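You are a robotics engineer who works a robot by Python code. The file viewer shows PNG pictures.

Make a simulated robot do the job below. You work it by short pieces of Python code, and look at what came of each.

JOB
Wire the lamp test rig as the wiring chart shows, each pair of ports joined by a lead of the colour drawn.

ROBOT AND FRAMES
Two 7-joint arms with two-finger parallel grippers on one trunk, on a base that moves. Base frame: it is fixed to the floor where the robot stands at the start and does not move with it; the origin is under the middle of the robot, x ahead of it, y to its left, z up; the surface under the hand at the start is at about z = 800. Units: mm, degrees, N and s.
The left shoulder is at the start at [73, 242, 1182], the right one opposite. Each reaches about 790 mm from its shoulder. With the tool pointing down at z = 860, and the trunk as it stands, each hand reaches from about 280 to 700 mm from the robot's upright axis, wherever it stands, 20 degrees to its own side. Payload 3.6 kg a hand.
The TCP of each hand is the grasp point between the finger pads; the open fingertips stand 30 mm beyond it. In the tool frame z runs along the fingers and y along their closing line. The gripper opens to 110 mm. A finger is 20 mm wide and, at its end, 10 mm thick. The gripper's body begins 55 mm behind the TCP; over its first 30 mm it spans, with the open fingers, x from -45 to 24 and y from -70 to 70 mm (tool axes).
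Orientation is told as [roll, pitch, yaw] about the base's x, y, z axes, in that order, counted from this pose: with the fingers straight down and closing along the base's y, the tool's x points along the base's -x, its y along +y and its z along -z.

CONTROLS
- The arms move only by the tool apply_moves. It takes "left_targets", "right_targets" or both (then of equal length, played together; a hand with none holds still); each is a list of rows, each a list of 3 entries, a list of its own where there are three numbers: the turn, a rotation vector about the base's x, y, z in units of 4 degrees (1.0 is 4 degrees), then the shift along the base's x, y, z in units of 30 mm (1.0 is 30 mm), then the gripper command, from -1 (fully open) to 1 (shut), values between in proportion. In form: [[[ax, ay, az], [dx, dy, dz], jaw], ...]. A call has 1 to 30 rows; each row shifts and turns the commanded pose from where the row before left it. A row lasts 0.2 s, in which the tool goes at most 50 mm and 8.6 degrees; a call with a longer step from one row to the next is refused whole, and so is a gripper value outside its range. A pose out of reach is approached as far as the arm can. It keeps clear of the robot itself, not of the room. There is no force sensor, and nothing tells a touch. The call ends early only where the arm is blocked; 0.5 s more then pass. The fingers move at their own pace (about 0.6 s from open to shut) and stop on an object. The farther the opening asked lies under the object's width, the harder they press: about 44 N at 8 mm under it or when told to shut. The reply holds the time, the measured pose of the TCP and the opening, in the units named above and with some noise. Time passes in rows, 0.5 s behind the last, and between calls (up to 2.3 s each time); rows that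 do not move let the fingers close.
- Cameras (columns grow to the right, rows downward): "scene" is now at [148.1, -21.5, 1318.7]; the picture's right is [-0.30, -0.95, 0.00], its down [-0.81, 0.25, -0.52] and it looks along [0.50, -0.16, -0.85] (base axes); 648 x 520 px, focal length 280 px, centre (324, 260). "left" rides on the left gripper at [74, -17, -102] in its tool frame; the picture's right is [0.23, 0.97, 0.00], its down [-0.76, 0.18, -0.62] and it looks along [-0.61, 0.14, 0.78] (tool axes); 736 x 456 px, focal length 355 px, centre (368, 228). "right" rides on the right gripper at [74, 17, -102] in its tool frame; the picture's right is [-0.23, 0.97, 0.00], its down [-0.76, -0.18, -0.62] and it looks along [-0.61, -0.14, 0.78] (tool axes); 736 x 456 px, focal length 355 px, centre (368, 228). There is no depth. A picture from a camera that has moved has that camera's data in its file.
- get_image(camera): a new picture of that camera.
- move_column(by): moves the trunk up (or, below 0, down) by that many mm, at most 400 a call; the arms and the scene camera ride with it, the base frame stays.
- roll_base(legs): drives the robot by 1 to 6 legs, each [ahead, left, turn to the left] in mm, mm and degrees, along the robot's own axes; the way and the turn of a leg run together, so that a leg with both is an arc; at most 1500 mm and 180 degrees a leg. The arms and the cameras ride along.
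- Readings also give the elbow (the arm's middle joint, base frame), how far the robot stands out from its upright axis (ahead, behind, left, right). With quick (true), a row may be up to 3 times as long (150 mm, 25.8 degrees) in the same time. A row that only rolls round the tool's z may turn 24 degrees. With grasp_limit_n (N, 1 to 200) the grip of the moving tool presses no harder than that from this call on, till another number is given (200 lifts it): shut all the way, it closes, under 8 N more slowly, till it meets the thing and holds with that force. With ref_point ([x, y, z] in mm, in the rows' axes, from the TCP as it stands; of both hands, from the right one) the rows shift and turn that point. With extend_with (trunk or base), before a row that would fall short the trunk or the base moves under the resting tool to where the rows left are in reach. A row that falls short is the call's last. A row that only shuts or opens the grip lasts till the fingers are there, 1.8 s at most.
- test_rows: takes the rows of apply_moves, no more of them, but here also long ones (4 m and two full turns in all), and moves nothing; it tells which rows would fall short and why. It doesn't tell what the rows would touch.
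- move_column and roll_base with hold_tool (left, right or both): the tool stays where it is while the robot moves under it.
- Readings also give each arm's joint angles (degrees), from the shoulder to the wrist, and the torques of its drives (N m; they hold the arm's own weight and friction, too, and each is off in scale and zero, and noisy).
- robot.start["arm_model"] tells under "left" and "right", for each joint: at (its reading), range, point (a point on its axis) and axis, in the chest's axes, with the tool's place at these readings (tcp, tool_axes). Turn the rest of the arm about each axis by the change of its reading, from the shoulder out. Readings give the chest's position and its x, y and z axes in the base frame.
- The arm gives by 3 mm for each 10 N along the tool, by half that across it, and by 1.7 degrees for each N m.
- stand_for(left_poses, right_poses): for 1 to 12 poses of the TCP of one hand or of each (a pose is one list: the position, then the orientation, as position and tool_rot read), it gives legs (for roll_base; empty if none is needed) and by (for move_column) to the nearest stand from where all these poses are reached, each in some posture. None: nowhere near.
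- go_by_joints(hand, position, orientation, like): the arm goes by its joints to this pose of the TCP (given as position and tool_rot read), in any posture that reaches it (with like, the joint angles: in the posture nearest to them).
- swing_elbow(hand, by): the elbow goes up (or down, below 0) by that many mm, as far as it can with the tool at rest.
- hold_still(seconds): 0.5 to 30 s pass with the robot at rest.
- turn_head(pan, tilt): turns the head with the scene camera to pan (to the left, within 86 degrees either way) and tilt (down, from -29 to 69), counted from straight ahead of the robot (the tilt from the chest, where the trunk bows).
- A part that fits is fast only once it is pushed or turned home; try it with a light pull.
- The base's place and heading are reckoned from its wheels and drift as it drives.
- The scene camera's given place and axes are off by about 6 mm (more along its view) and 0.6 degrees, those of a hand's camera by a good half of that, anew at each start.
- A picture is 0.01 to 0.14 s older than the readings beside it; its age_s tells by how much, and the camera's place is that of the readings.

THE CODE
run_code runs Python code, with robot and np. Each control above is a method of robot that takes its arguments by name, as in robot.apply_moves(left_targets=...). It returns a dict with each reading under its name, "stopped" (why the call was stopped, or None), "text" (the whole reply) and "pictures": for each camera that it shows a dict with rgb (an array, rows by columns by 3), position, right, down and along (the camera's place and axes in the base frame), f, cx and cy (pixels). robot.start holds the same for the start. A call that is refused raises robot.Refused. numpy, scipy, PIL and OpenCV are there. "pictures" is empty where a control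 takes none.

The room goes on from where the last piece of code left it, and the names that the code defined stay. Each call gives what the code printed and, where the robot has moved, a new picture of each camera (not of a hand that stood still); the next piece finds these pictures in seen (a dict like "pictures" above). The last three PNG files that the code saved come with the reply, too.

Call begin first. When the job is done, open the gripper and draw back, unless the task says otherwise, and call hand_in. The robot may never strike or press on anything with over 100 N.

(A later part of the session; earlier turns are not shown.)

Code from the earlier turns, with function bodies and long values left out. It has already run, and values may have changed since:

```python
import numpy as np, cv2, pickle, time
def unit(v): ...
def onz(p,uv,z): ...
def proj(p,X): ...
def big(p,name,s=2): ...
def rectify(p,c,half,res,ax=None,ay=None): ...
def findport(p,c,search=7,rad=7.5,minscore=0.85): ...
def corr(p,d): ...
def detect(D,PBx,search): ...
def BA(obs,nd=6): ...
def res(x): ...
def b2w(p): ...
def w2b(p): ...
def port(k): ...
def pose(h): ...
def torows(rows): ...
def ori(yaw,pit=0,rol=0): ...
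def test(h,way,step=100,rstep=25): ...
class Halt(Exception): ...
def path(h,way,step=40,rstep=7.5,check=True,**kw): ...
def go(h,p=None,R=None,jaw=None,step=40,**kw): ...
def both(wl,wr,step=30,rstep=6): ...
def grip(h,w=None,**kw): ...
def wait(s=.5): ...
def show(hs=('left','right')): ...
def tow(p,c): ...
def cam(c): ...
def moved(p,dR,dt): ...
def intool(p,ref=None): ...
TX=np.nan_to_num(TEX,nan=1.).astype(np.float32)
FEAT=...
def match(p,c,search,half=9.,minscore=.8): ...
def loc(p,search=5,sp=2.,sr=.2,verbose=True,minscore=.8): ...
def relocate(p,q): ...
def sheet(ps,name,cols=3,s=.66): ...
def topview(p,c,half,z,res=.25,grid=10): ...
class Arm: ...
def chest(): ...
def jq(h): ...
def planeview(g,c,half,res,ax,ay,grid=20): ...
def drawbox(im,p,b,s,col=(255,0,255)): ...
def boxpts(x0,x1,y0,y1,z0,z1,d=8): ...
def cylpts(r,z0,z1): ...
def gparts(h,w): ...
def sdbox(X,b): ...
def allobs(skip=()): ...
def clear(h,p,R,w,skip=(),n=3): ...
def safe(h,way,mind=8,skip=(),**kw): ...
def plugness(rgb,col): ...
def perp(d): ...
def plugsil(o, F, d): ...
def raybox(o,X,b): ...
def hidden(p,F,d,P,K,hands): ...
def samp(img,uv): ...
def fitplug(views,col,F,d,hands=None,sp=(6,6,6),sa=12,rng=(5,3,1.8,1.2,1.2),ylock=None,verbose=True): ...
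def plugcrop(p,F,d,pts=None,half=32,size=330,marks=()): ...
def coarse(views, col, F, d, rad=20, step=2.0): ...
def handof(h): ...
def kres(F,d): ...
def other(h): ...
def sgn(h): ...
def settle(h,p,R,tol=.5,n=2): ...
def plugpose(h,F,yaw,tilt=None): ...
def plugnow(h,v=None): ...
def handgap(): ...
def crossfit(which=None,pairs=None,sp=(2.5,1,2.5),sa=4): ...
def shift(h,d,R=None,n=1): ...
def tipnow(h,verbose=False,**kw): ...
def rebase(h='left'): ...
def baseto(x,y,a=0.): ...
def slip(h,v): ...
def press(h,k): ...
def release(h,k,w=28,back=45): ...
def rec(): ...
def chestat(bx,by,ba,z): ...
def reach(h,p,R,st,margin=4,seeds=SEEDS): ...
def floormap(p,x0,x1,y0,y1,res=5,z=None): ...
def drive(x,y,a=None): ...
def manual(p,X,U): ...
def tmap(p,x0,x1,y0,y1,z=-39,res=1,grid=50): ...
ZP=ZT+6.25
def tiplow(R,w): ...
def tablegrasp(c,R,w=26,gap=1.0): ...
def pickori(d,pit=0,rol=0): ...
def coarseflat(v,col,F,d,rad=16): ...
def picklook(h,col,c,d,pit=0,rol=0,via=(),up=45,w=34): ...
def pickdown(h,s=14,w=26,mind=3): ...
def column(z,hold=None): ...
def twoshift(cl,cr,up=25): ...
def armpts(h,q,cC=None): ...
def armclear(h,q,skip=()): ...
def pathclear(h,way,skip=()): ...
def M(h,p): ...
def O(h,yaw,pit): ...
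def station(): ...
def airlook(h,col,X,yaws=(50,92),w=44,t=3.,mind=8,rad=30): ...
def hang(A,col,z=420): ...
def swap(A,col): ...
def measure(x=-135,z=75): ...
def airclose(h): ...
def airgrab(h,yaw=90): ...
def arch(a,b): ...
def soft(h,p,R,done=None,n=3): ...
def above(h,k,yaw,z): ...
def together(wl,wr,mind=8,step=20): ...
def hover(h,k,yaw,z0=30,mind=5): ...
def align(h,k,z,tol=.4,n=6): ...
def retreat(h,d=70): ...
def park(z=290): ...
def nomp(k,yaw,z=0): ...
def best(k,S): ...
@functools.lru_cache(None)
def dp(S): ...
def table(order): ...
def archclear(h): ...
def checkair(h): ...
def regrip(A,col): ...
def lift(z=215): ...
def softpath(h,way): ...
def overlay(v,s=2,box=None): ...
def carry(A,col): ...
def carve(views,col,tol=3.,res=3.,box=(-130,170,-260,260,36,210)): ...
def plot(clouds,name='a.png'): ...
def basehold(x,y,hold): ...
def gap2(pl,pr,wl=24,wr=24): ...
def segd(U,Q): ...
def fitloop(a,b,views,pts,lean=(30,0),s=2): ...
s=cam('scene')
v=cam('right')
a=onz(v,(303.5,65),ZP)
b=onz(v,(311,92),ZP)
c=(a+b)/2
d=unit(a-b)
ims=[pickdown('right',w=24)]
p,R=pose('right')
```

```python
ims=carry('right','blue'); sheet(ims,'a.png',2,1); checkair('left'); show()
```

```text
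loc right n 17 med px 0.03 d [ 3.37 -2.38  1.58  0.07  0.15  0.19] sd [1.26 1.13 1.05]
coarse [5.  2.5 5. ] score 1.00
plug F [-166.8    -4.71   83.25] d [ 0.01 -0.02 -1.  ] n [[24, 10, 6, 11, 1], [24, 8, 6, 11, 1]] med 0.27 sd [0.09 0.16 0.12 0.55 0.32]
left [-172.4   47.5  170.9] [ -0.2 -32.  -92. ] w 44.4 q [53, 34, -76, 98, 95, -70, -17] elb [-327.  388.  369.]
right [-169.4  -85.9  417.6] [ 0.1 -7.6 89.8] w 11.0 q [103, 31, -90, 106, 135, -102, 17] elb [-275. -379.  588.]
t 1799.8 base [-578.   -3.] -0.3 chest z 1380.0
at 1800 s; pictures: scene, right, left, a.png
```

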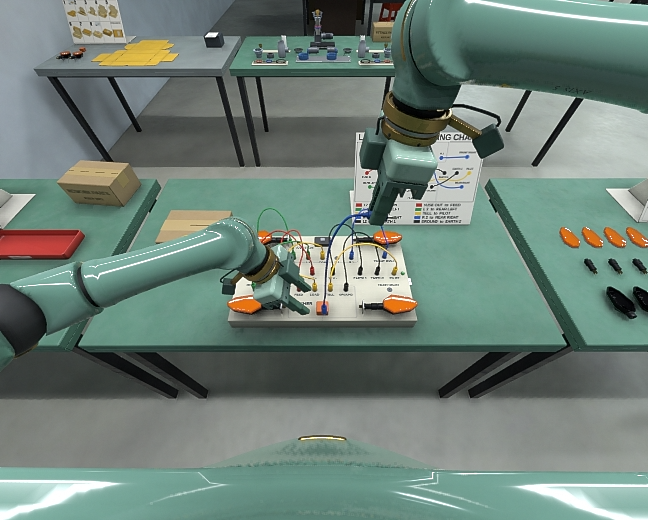

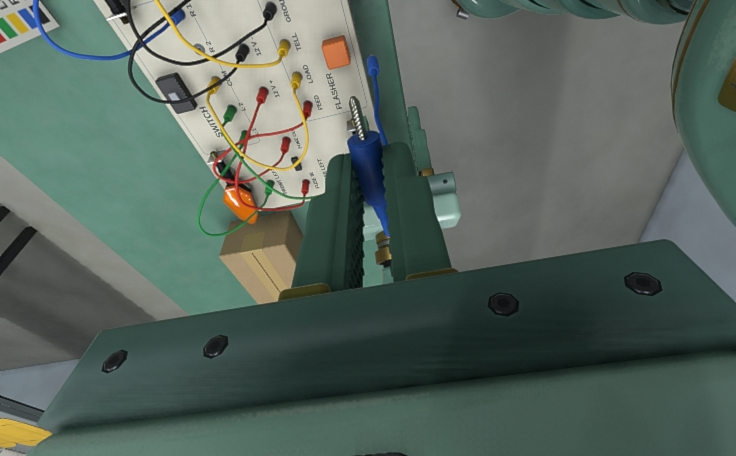

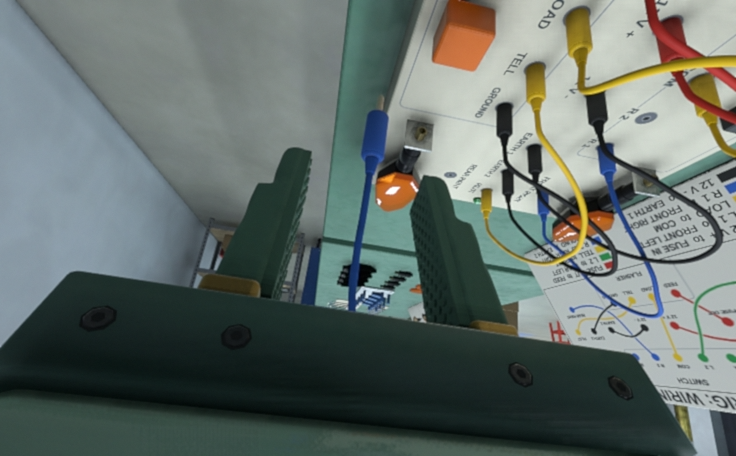

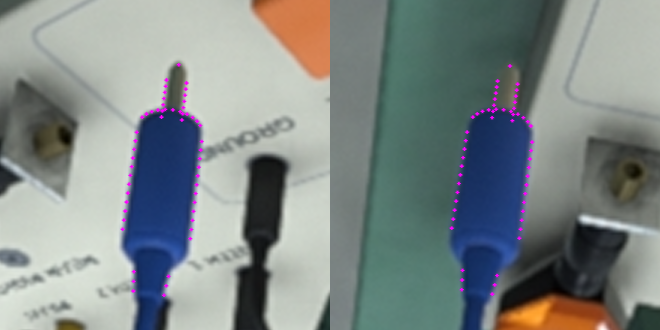

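```python
ims=airgrab('left'); ims+=swap('right','blue'); sheet(ims,'a.png',3,1); checkair('right'); show()
```

```text
before closing [-0.27 -0.53 -0.16]
width 10.8
coarse [  2.5  -5.  -10. ] score 0.98
plug F [-169.89  -13.06   85.89] d [ 0.01  0.2  -0.98] n [[24, 6, 3, 2, 1], [24, 3, 4, 11, 0]] med 0.15 sd [0.1  0.18 0.24 0.51 0.39]
left [-168.2   60.7  373.3] [  0.1 -10.1 -89.8] w 10.8 q [90, 30, -83, 106, 125, -104, 20] elb [-261.  366.  531.]
right [-170.3  -60.2  188.3] [  0.2 -31.8  91.5] w 44.1 q [63, 36, -86, 100, 99, -63, -17] elb [-313. -408.  407.]
t 1822.1 base [-578.   -3.] -0.3 chest z 1381.3
at 1822 s; pictures: scene, right, left, a.png
```

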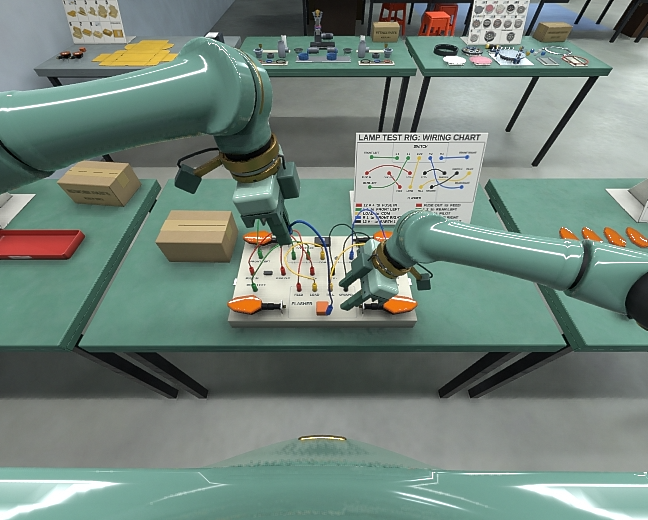

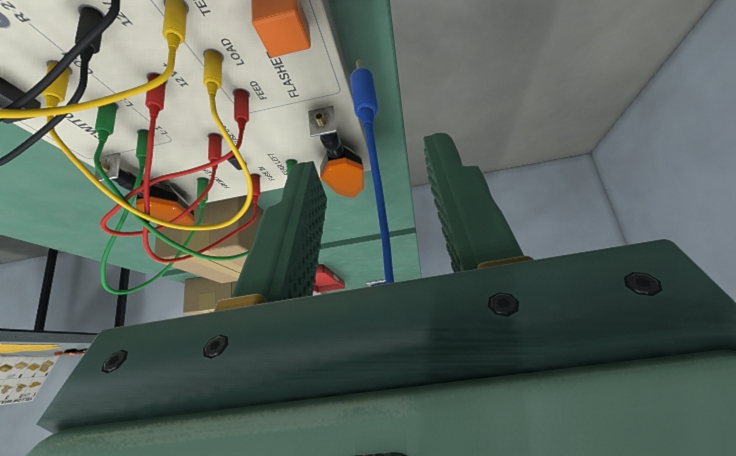

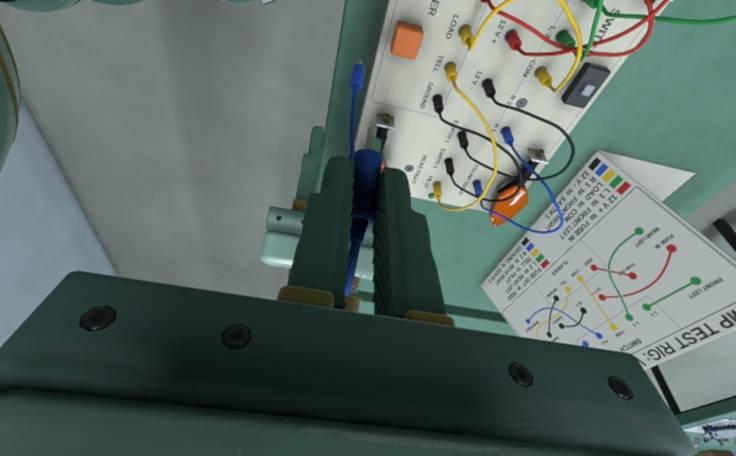

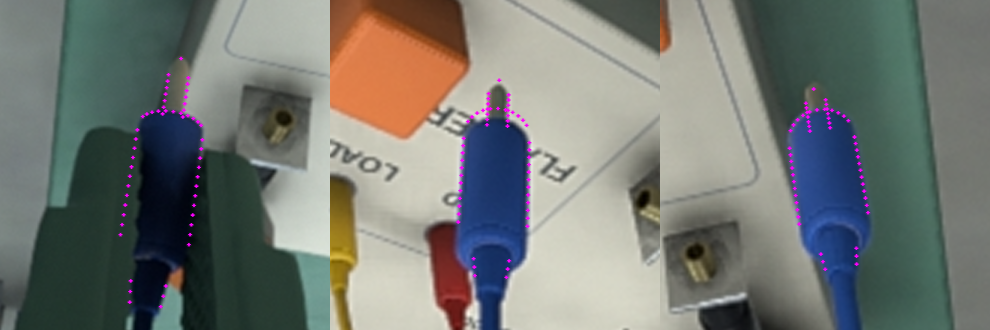

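```python
wait(3); ims=airlook('right','blue',M('right',(0,12,100))); sheet(ims,'a.png',2,1); checkair('right')
```

```text
coarse [ 0.  -2.5  0. ] score 1.00
plug F [-169.27  -11.5    85.18] d [ 0.01  0.17 -0.98] n [[24, 6, 6, 11, 1], [23, 6, 6, 11, 1]] med 0.15 sd [0.09 0.15 0.15 0.47 0.33]
at 1832 s; pictures: scene, right, a.png
```

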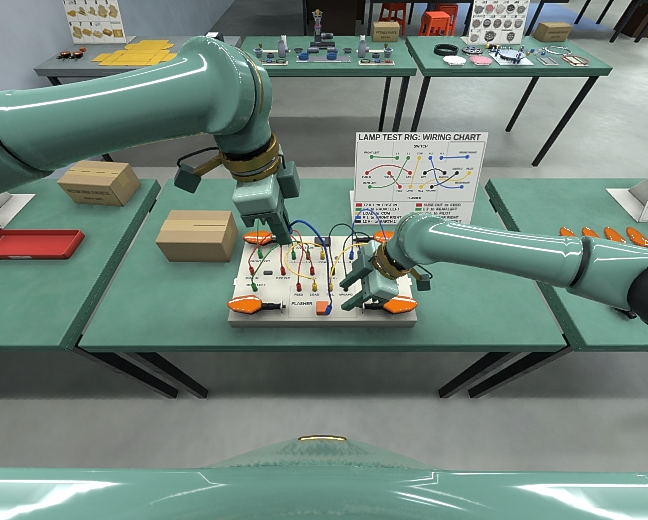

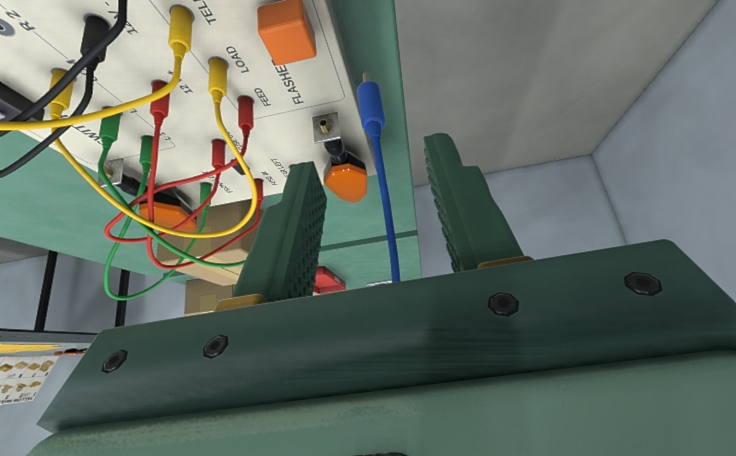

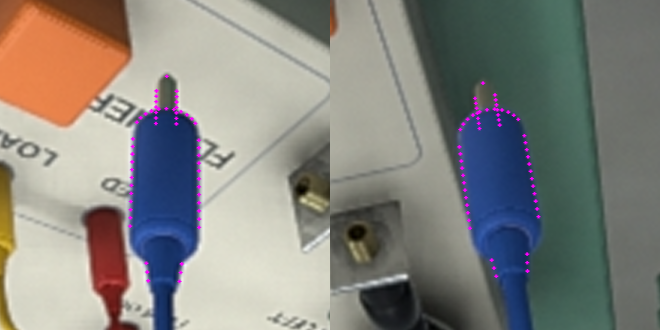

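```python
ims=airgrab('right'); ims=measure(); sheet(ims,'a.png',4,1); show()
```

```text
before closing [ 0.01  1.03 -1.59]
width 10.5
loc left n 11 med px 0.03 d [ 0.58  1.83 -1.45 -0.08 -0.04 -0.2 ] sd [0.17 0.25 0.28]
loc right n 13 med px 0.01 d [-0.03  0.07  0.37 -0.01  0.01 -0.19] sd [0.16 0.2  0.18]
plug F [ 8.27  0.29 36.99] d [ 0.54 -0.    0.84] n [[1, 10, 3, 11, 1], [8, 12, 4, 11, 1]] med 0.25 sd [0.08 0.09 0.09 0.3  0.37]
left tip [16.95  0.29 50.67] theta 32.4
plug F [ 8.31  0.59 36.5 ] d [0.53 0.01 0.85] n [[0, 10, 3, 11, 1], [7, 12, 3, 11, 1]] med 0.21 sd [0.08 0.08 0.09 0.3  0.42]
right tip [16.85  0.69 50.26] theta 31.8
left [-157.8   56.9  109.9] [ -0.  -32.8 -50.1] w 10.8 q [44, 33, -79, 100, 52, -58, 37] elb [-356.  383.  333.]
right [-158.2  -55.   109.5] [ -0.3 -32.8  50.4] w 10.5 q [48, 32, -84, 100, 51, -57, 41] elb [-346. -385.  342.]
t 1840.2 base [-578.   -3.] -0.3 chest z 1380.3
at 1840 s; pictures: scene, right, left, a.png
```

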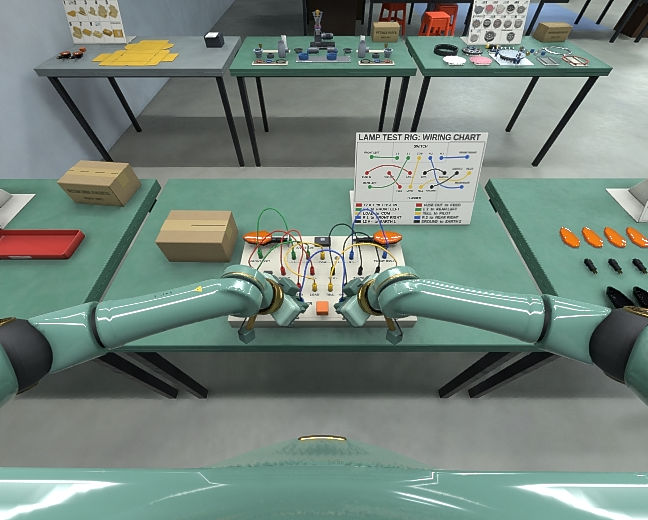

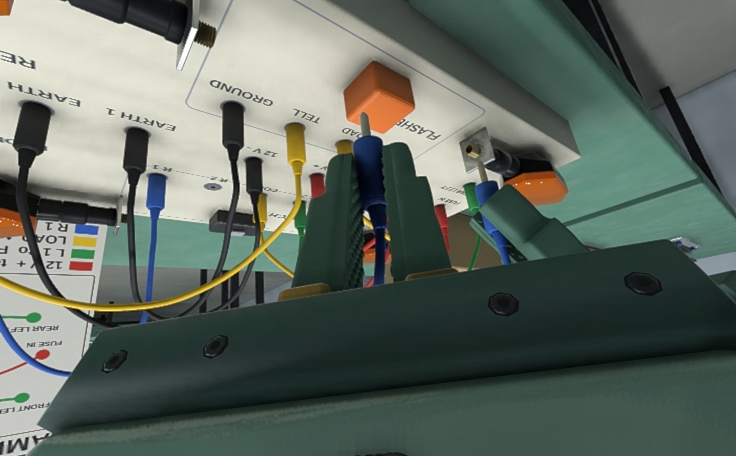

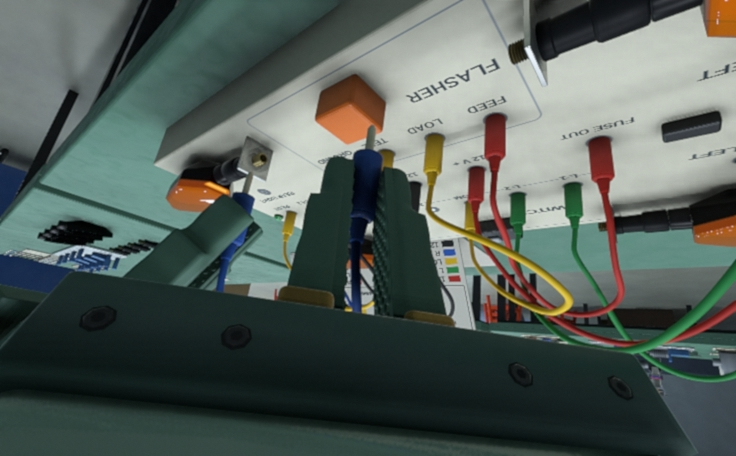

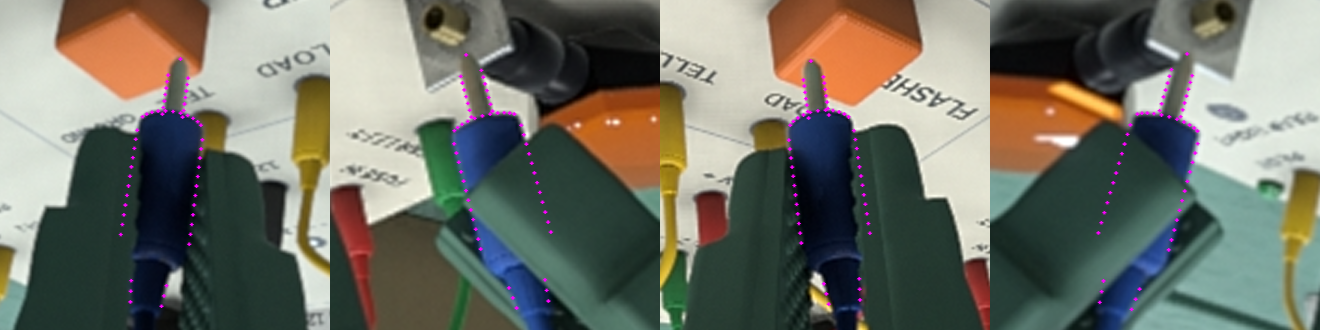

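```python
lift(205); column(1240,'both'); baseto(-560,-160); rebase('left'); baseto(-405,-160); rebase('left'); show()
print(plugnow('left')[0],plugnow('right')[0])
```

```text
loc left n 12 med px 0.03 d [-1.17  2.16 -1.06 -0.21 -0.07 -0.32] sd [0.74 0.82 0.62]
loc: too few 0
left [ 16.3 -84.8 242.4] [  0.2 -32.7 -50.3] w 10.8 q [79, 41, -69, 130, 96, -94, 63] elb [-101.  270.  326.]
right [  15.6 -227.   240.4] [ -0.8 -31.9  50.4] w 10.5 q [84, 41, -74, 129, 95, -91, 63] elb [ -98. -581.  346.]
t 1849.3 base [-406. -157.] -0.4 chest z 1237.3
[ 24.91 -94.56 206.82] [  23.29 -217.49  205.02]
at 1849 s; pictures: scene, right, left
```

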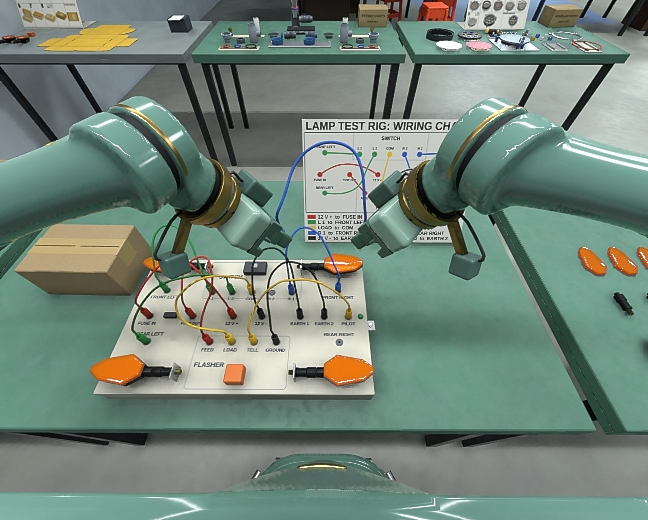

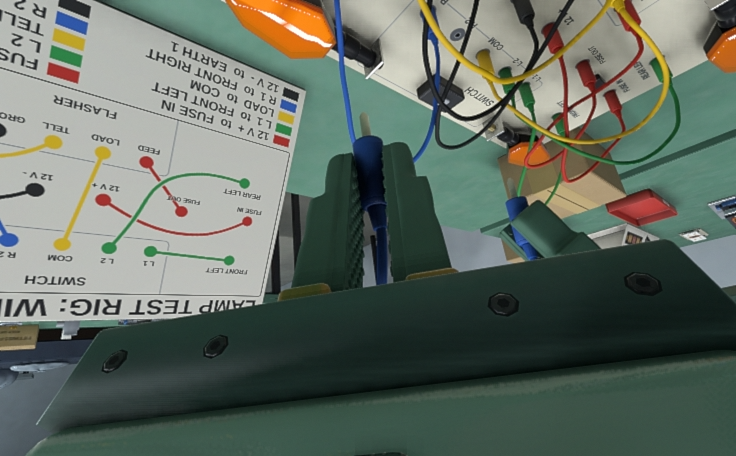

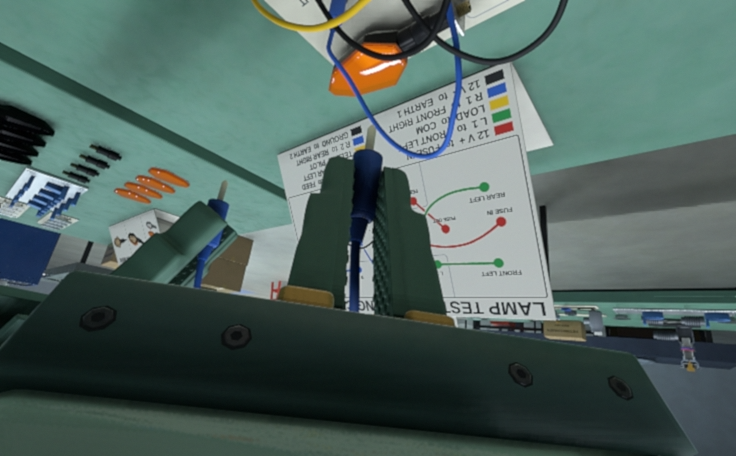

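```python
wl=[plugpose('left',p,y) for p,y in [([110,-30,200],-110),([128,-35,150],-135),([128,-40,100],-155),([122,-44,60],-162)]]
wr=[plugpose('right',p,y) for p,y in [([-10,-190,200],80),([-22,-185,170],88),([-28,-180,135],88),([-30,-180,110],88)]]
print(pathclear('left',wl),pathclear('right',wr),softpath('left',wl),softpath('right',wr),[gap2(a,b) for a,b in zip(wl,wr)])
together(wl[:2],wr[:2],step=15); wait(); rebase('right'); rebase('left'); show(); print(archclear('left'),archclear('right'))
```

```text
(41.0, 'finger', 'switch') (60.0, '', '') (20, 'finger', 'VM-E1') (28, 'finger', 'TELL-PILOT') [164.6, 177.4, 171.4, 167.6]
loc right n 13 med px 0.04 d [ 0.4  -1.02 -1.18  0.07  0.05 -0.01] sd [0.44 0.29 0.59]
loc left n 4 med px 0.00 d [ 0.02  2.3   1.08 -0.07  0.17  0.  ] sd [1.03 0.98 0.7 ]
left [136.4 -28.6 185.3] [  -0.2  -32.2 -134.8] w 10.8 q [80, 20, -64, 56, 146, -132, -50] elb [-54. 167. 321.]
right [ -20.7 -198.   204.9] [ -0.2 -31.8  88.1] w 10.5 q [75, 38, -71, 123, 107, -85, 17] elb [ -98. -571.  309.]
t 1854.4 base [-406. -158.] -0.4 chest z 1237.2
123 253
at 1854 s; pictures: scene, right, left
```

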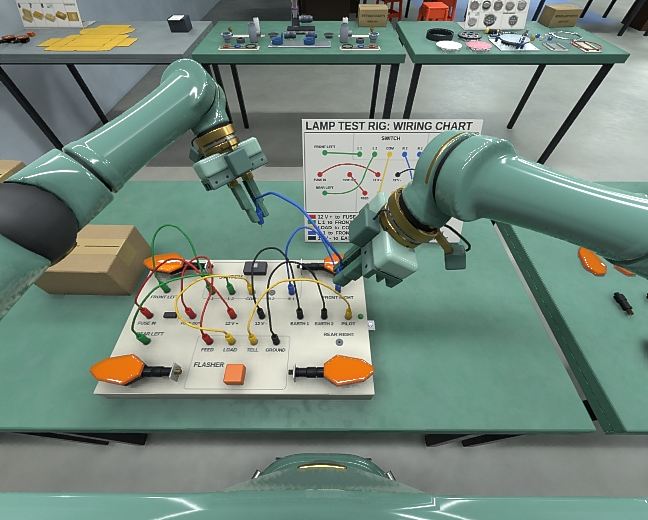

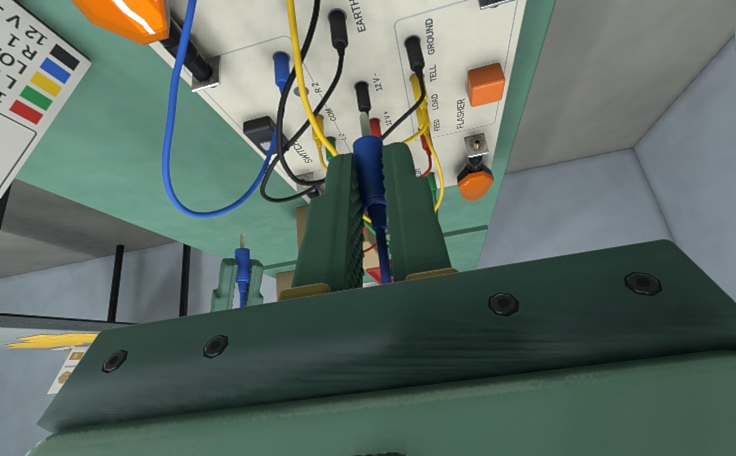

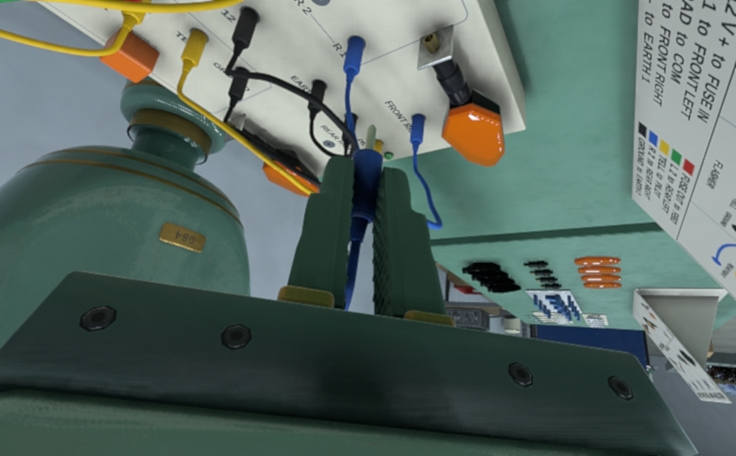

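```python
wl=[plugpose('left',p,y) for p,y in [([126,-42,100],-153),([120,-44,62],-162)]]
wr=[plugpose('right',p,y) for p,y in [([-28,-180,135],88),([-30,-180,110],88)]]
together(wl,wr,step=12); wait(); q=rebase('left'); show(); print(plugnow('left')[0],archclear('left'))
```

```text
loc left n 6 med px 0.10 d [-2.03  1.64  0.46  0.08 -0.12 -0.03] sd [0.28 0.3  0.28]
left [131.4 -39.1  97.9] [  -0.   -32.5 -162. ] w 10.8 q [77, 3, -62, 26, 134, -141, -84] elb [-48.  72. 301.]
right [ -32.3 -191.4  144.7] [ -0.2 -31.8  88.1] w 10.5 q [67, 38, -74, 122, 96, -80, 14] elb [-115. -570.  273.]
t 1857.5 base [-408. -156.] -0.4 chest z 1237.2
[119.22 -43.35  62.28] 92
at 1857 s; pictures: scene, right, left
```

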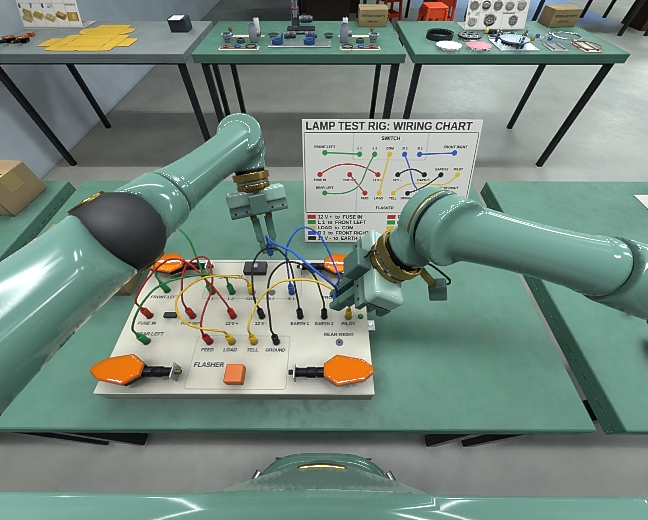

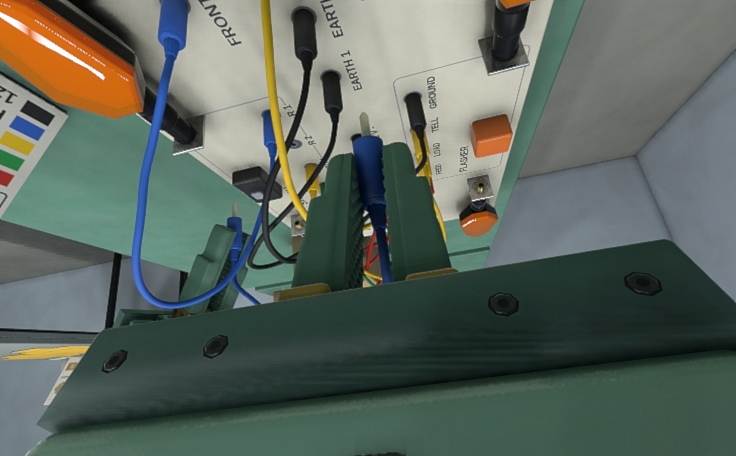

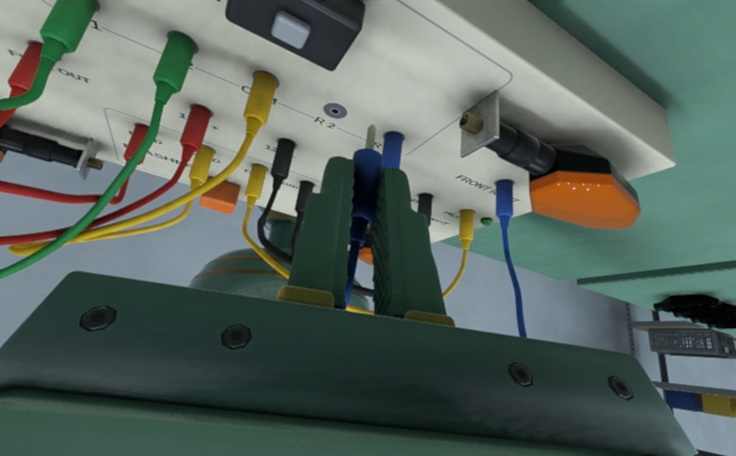

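```python
wl=[plugpose('left',p,y) for p,y in [([88,-44,58],-165),([58,-44,55],-168)]]
wr=[plugpose('right',p,y) for p,y in [([-40,-185,105],88),([-52,-188,98],88)]]
print(pathclear('left',wl),pathclear('right',wr))
together(wl,wr,step=6); wait(); q=rebase('left'); show(); print(plugnow('left')[0],archclear('left'))
```

```text
(28.1, 'finger', 'plugCOM') (61.9, 'finger', 'lampRR')
loc left n 4 med px 0.01 d [ 1.38 -0.94  0.43  0.1  -0.01  0.1 ] sd [0.33 0.16 0.2 ]
left [ 68.4 -39.8  90.3] [   0.3  -32.5 -168. ] w 10.8 q [69, 17, -67, 62, 142, -141, -69] elb [-69. 145. 264.]
right [ -50.5 -201.7  135.1] [ -0.2 -31.8  88.2] w 10.5 q [64, 40, -75, 126, 94, -79, 15] elb [-129. -581.  261.]
t 1861.1 base [-408. -156.] -0.4 chest z 1237.2
[ 55.93 -42.94  54.65] 53
at 1861 s; pictures: scene, right, left
```

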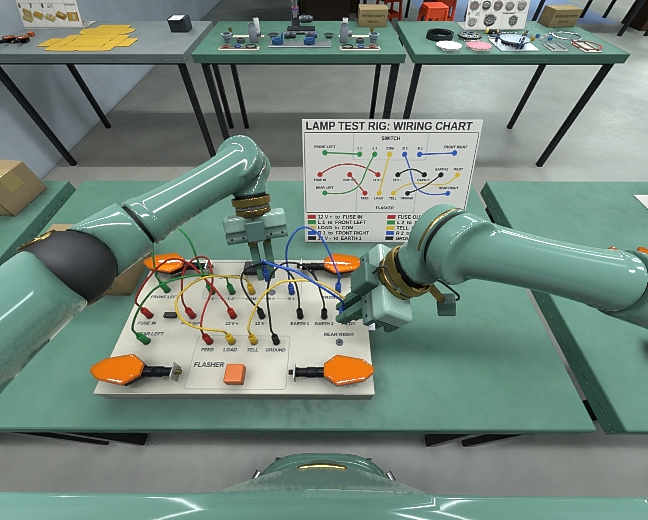

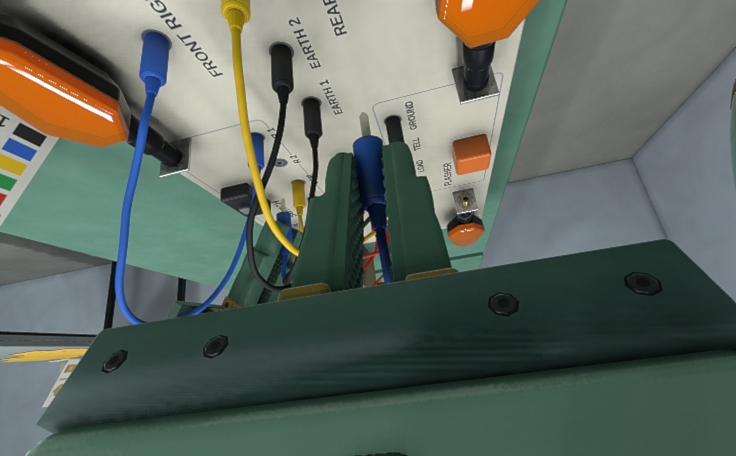

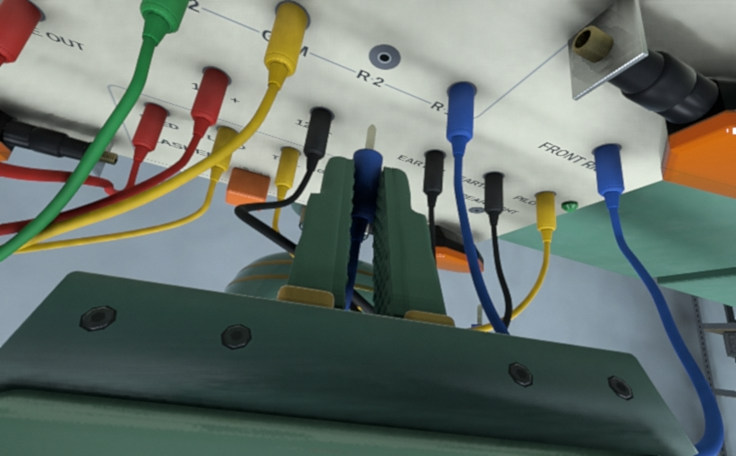

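```python
together([above('left','R2',-168,28)],[above('right','RR',88,70)],step=6); wait()
p=cam('left'); q=loc(p)
o=[match(q,c,2.5) for c in FEAT]; print([(a[0][:2].tolist(),round(float(a[2]),2)) for a in o if a])
c=[(x,y) for x in range(-20,125,6) for y in range(-230,110,8)]
good=[]
for cc in c:
    i0=int(round((cc[0]+150)*2));j0=int(round((cc[1]+250)*2)); tm=TX[i0-16:i0+17,j0-16:j0+17]
    gx,gy=np.gradient(cv2.GaussianBlur(tm,(0,0),1.5)); ev=np.linalg.eigvalsh([[(gx*gx).sum(),(gx*gy).sum()],[(gx*gy).sum(),(gy*gy).sum()]])
    if ev[0]<.01: continue
    a=match(q,cc,2.5,minscore=.85)
    if a: good.append((cc,round(float(a[2]),2),round(float(ev[0]),3),(a[1]-proj(q,a[0])).round(1).tolist()))
for g in good: print(g)
big(p,'a.png',2)
```

```text
loc left n 3 med px 0.03 d [ 0.71 -1.2  -0.29  0.02  0.    0.16] sd [0.34 0.13 0.24]
[([58.0, 0.0], 0.81), ([58.0, -44.0], 0.91), ([46.0, -165.0], 0.93)]
((-20, -14), 0.91, 0.26, [0.3, 0.0])
((-20, 90), 0.95, 0.094, [1.1, 0.5])
((-20, 98), 0.94, 0.34, [1.2, 0.5])
((-20, 106), 0.89, 0.548, [1.5, 0.6])
((-14, -198), 0.89, 0.602, [0.2, -0.0])
((-14, 90), 0.93, 0.145, [1.2, 0.5])
((-14, 98), 0.91, 0.454, [1.3, 0.6])
((-8, -198), 0.91, 0.517, [-0.2, -0.0])
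((-8, 90), 0.88, 0.1, [1.2, 0.7])
((-8, 106), 0.86, 0.464, [1.9, 1.2])
((-2, -206), 0.88, 1.03, [-0.5, 0.3])
((-2, -198), 0.97, 0.24, [0.2, 0.1])
((-2, -150), 0.96, 0.383, [0.5, 0.6])
((-2, 18), 0.88, 0.245, [0.7, 0.9])
((-2, 106), 0.92, 0.46, [2.3, 1.6])
((4, -230), 0.92, 0.7, [0.2, 0.4])
((4, -214), 0.87, 0.864, [1.3, 0.5])
((4, -206), 0.96, 0.875, [0.2, 0.1])
((4, -198), 0.97, 0.149, [0.2, 0.1])
((4, -166), 0.87, 0.656, [0.8, 0.7])
((4, -158), 0.94, 1.023, [0.1, 0.5])
((4, -150), 0.96, 0.274, [0.8, 0.5])
((4, -102), 0.86, 0.413, [1.6, 0.9])
((4, -30), 0.93, 1.05, [0.2, 0.6])
((4, -22), 0.95, 0.421, [0.6, 0.7])
((4, 18), 0.96, 0.155, [0.0, 0.2])
((4, 26), 0.95, 0.747, [-0.1, 0.4])
((4, 34), 0.94, 0.747, [-0.0, 0.5])
((4, 42), 0.93, 0.149, [0.1, 0.2])
((10, -230), 0.96, 0.165, [-0.8, 0.5])
((10, -222), 0.9, 0.054, [0.7, 0.2])
((10, -214), 0.95, 0.247, [0.6, 0.2])
((10, -206), 0.96, 0.246, [0.3, 0.0])
((10, -198), 0.95, 0.043, [0.9, -0.0])
((10, -174), 0.91, 0.019, [-0.2, -0.4])
((10, -166), 0.96, 0.174, [-0.3, 0.6])
((10, -158), 0.96, 0.391, [-0.3, 0.5])
((10, -150), 0.96, 0.076, [0.2, 0.6])
((10, -38), 0.86, 0.102, [-2.0, -0.7])
((10, -30), 0.94, 0.514, [0.1, 0.7])
((10, -22), 0.94, 0.102, [0.3, 0.7])
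((10, 18), 0.93, 0.044, [-1.0, -0.6])
((10, 26), 0.95, 0.253, [0.2, 0.6])
((10, 34), 0.95, 0.251, [-0.1, 0.5])
((10, 42), 0.89, 0.043, [2.0, 0.4])
((34, -78), 0.95, 0.174, [-0.1, 0.1])
((34, -38), 0.95, 0.192, [0.0, 0.2])
((34, -30), 0.93, 0.071, [-0.0, 0.2])
((34, 18), 0.95, 0.042, [-0.0, 0.2])
((34, 34), 0.88, 0.089, [1.3, 0.7])
((40, -190), 0.94, 0.517, [-0.1, -0.0])
((40, -182), 0.94, 0.565, [0.1, -0.0])
((40, -174), 0.92, 0.765, [0.0, -0.0])
((40, -166), 0.91, 0.694, [0.0, -0.1])
((40, -158), 0.92, 0.442, [0.1, -0.1])
((40, -150), 0.89, 0.116, [0.5, -0.2])
((40, -78), 0.89, 0.459, [-0.4, 0.1])
((40, -38), 0.96, 0.45, [-0.0, 0.2])
((40, -30), 0.93, 0.263, [-0.0, 0.2])
((40, 18), 0.95, 0.166, [0.3, 0.4])
((46, -182), 0.87, 1.217, [-0.3, 0.0])
((46, -174), 0.91, 1.049, [-0.0, -0.0])
((46, -166), 0.93, 0.915, [-0.0, -0.0])
((46, -158), 0.95, 0.787, [-0.0, -0.0])
((46, -150), 0.96, 0.254, [0.2, -0.1])
((46, -78), 0.85, 0.516, [-0.4, 0.2])
((46, -38), 0.97, 0.635, [-0.1, 0.2])
((46, -30), 0.95, 0.257, [-0.1, 0.3])
((46, 18), 0.86, 0.166, [0.3, 0.5])
((52, -174), 0.85, 0.795, [-0.1, -0.0])
((52, -166), 0.91, 0.811, [-0.0, -0.0])
((52, -158), 0.94, 0.582, [-0.1, -0.0])
((52, -150), 0.96, 0.13, [0.2, -0.1])
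((52, -78), 0.9, 0.367, [-0.6, 0.4])
((52, -54), 0.92, 0.299, [0.0, 0.4])
((52, -46), 0.94, 0.951, [-0.0, 0.5])
((52, -38), 0.95, 0.556, [-0.2, 0.5])
((52, -30), 0.92, 0.107, [-0.2, 0.5])
((58, -182), 0.92, 0.433, [-0.2, 0.4])
((58, -78), 0.93, 0.537, [-0.3, 0.4])
((58, -54), 0.91, 0.511, [0.1, 0.0])
((58, -46), 0.91, 1.154, [0.1, 0.2])
((58, -38), 0.92, 0.889, [-0.0, 0.3])
((58, -30), 0.87, 0.104, [0.4, -0.1])
((58, -14), 0.87, 0.11, [1.2, 0.9])
((58, -6), 0.87, 0.877, [1.1, 0.5])
((58, 10), 0.85, 0.498, [-1.0, -0.8])
((58, 34), 0.92, 0.514, [1.6, 2.1])
((64, -182), 0.95, 0.574, [0.8, 0.2])
((64, -94), 0.92, 0.445, [0.2, 0.2])
((64, -86), 0.93, 0.748, [-0.7, 0.3])
((64, -78), 0.93, 0.173, [-0.5, 0.7])
((64, -54), 0.93, 0.161, [-0.3, 0.3])
((64, -46), 0.95, 0.758, [-0.2, 0.5])
((64, -38), 0.95, 0.427, [-0.1, 0.7])
((64, -30), 0.89, 0.042, [1.2, -0.7])
((64, -14), 0.94, 0.045, [0.7, 0.4])
((64, -6), 0.95, 0.418, [0.7, 0.0])
((64, 2), 0.93, 0.717, [-0.4, -0.4])
((64, 10), 0.9, 0.156, [-0.5, -0.4])
((70, -198), 0.88, 0.196, [1.5, 0.0])
((70, -190), 0.92, 0.77, [0.3, 0.4])
((70, -182), 0.94, 0.188, [0.6, 0.3])
((70, -94), 0.92, 0.099, [-0.3, 0.1])
((70, -86), 0.9, 0.247, [-0.5, 0.2])
((70, -46), 0.92, 0.241, [-0.3, 0.5])
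((70, -38), 0.93, 0.096, [-0.6, 0.4])
((70, -6), 0.93, 0.095, [0.4, 0.0])
((70, 2), 0.89, 0.235, [-0.4, -0.4])
((76, -198), 0.91, 0.032, [-1.5, 0.3])
((76, -190), 0.97, 0.115, [0.1, 0.1])
((76, -182), 0.94, 0.029, [0.4, 0.3])
((106, -102), 0.93, 0.19, [-4.5, 3.4])
((112, -102), 0.92, 0.143, [-3.8, 3.2])
((124, -94), 0.91, 0.022, [3.5, 3.0])
at 1863 s; pictures: scene, right, left, a.png
```

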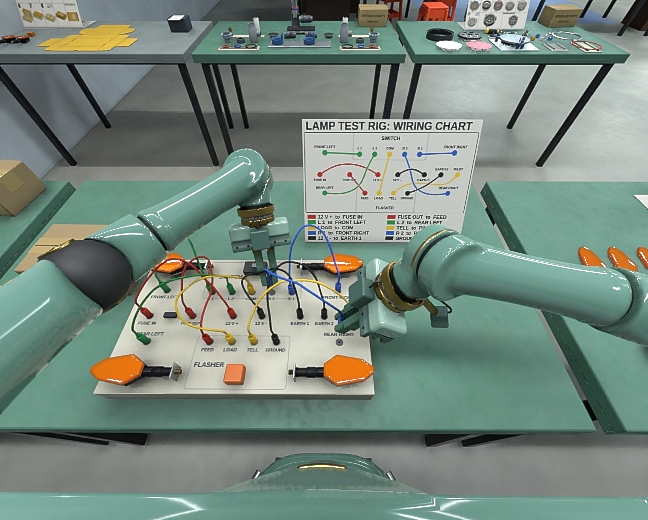

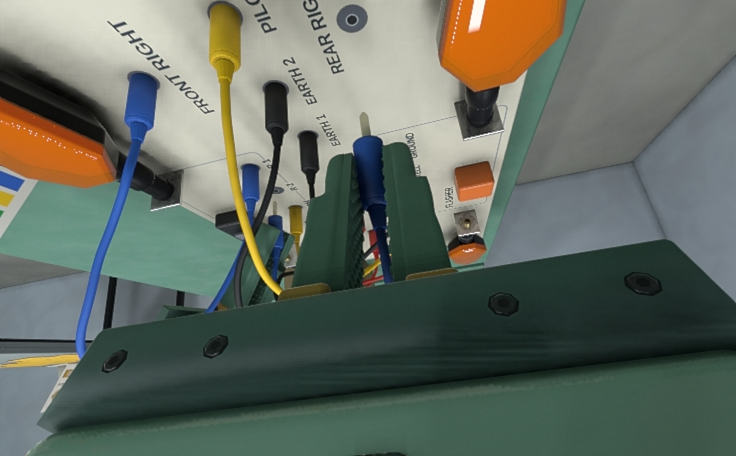

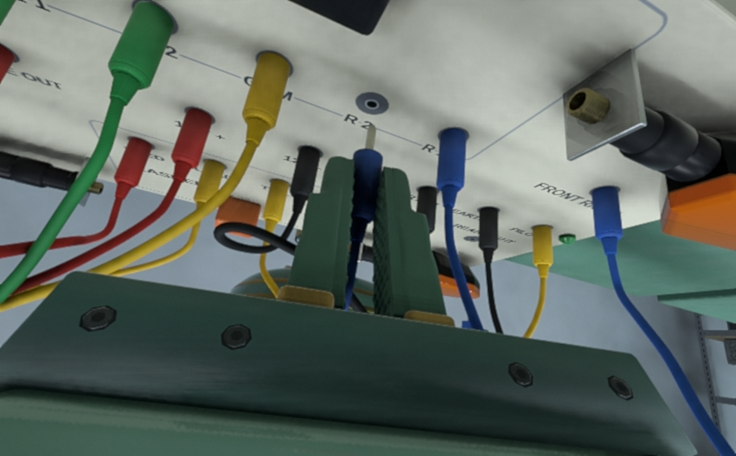

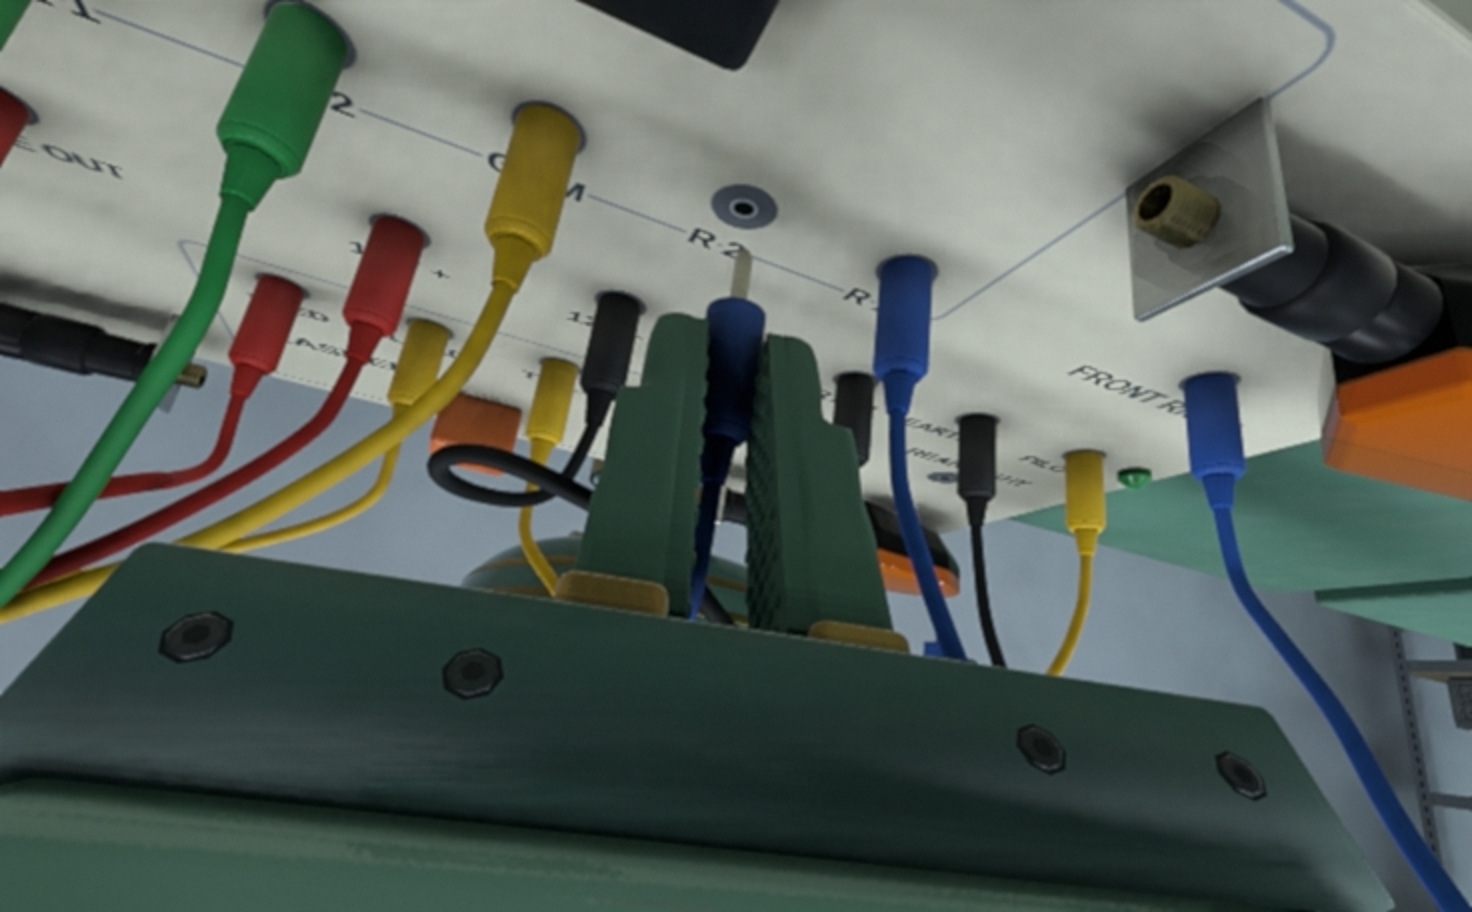

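```python
FEAT0=list(FEAT)
FEATL=[(58,-44),(66,-44),(46,-38),(36,-36),(34,-78),(46,-166),(46,-156),(40,-180),(40,-168),(36,18),(6,-30),(6,-160),(6,-208),(6,30),(66,-88),(66,0),(72,-190),(-20,98),(-20,-14),(99,-75),(99,-56),(99,-38)]
FEAT[:]=FEATL
t,d,v=tipnow('left',verbose=True); print(t-port('R2'),d)
c=clear('left',*above('left','R2',-168,0),22,skip=('rig','table')); print(c)
shift('left',port('R2')+[0,0,6]-t,n=2); wait()
v=align('left','R2',3.,tol=.4); sheet([plugcrop(v,*plugnow('left',v),marks=[port('R2')],size=600)],'a.png',1,1)
```

```text
loc left n 19 med px 0.08 d [ 0.95 -1.29 -0.18  0.09 -0.04  0.04] sd [0.1  0.06 0.08]
[ 1.05 -1.43 11.82] [-0.    0.01 -1.  ]
[(8.7, 'finger', 'plugCOM'), (12.5, 'finger', 'plugR1'), (26.7, 'finger', 'switch')]
 align R2 tries 2 err [ 0.12  0.02 -0.02] tilt [-0.05  0.43] n 18 sd [0.08 0.06 0.07]
at 1866 s; pictures: scene, left, a.png
```

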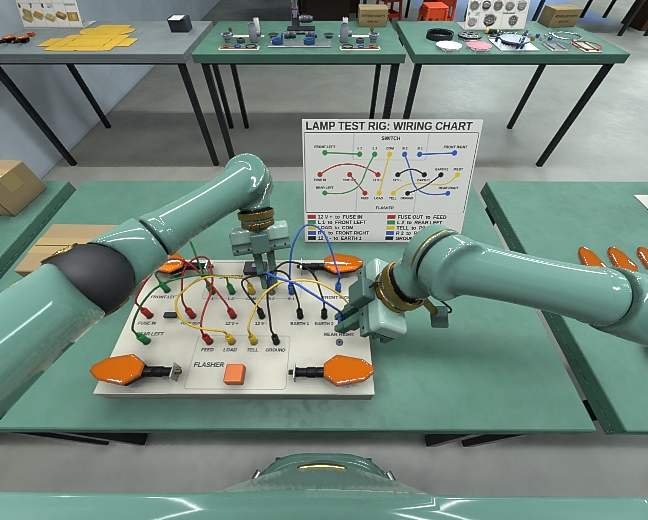

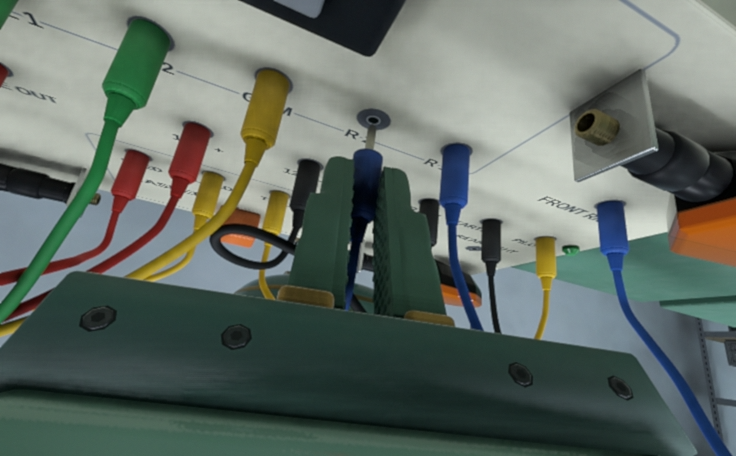

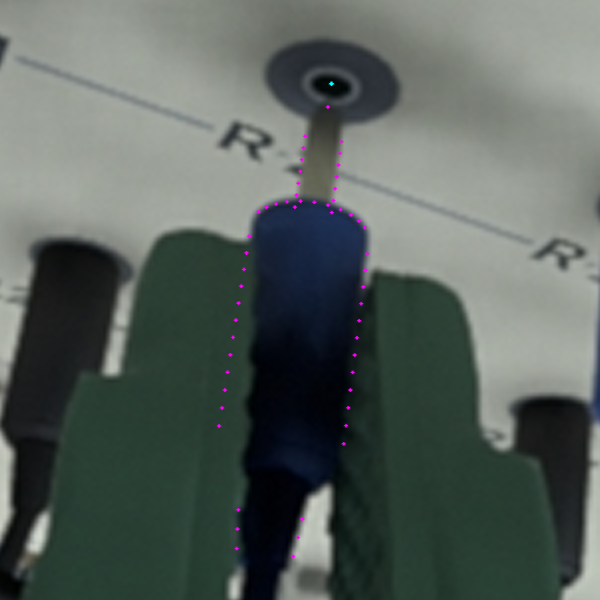

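```python
ims=press('left','R2'); sheet(ims,'a.png',3,1)
FEAT[:]=FEAT0
ims+=hover('right','RR',90,z0=20); sheet(ims,'a.png',4,1); show()
```

```text
cmd -3.2 tip [ 0.44  0.13 -3.74] n 16
  cmd -9.2 tip [ 0.44  0.16 -8.8 ] n 15
  cmd -21.5 tip [  0.51   0.22 -15.48] n 12
  cmd -23.5 tip [  0.44   0.21 -15.49] n 12
  cmd -14.5 tip [  0.48   0.27 -15.44] n 12
  cmd -19.5 tip [  0.46   0.27 -15.48] n 12
clear at seat [(6.3, 'finger', 'lampRR'), (17.6, 'finger', 'plugPILOT'), (23.1, 'body', 'lampRR')] [(27, 'body', 'TELL-PILOT'), (27, 'finger', 'TELL-PILOT'), (34, 'finger', 'GND-E2')]
 align RR tries 3 err [-0.37 -0.    0.73] tilt [ 0.12 -0.07] n 8 sd [0.08 0.22 0.19]
left [ 70.2 -41.4  35.9] [  -0.2  -32.3 -167.9] w 10.8 q [64, 12, -63, 54, 130, -137, -78] elb [-77. 128. 233.]
right [ -56.4 -202.3   54.1] [ -0.6 -31.7  89.9] w 10.5 q [53, 39, -76, 120, 83, -73, 4] elb [-157. -574.  221.]
t 1877.0 base [-408. -156.] -0.4 chest z 1238.6
at 1877 s; pictures: scene, right, left, a.png
```

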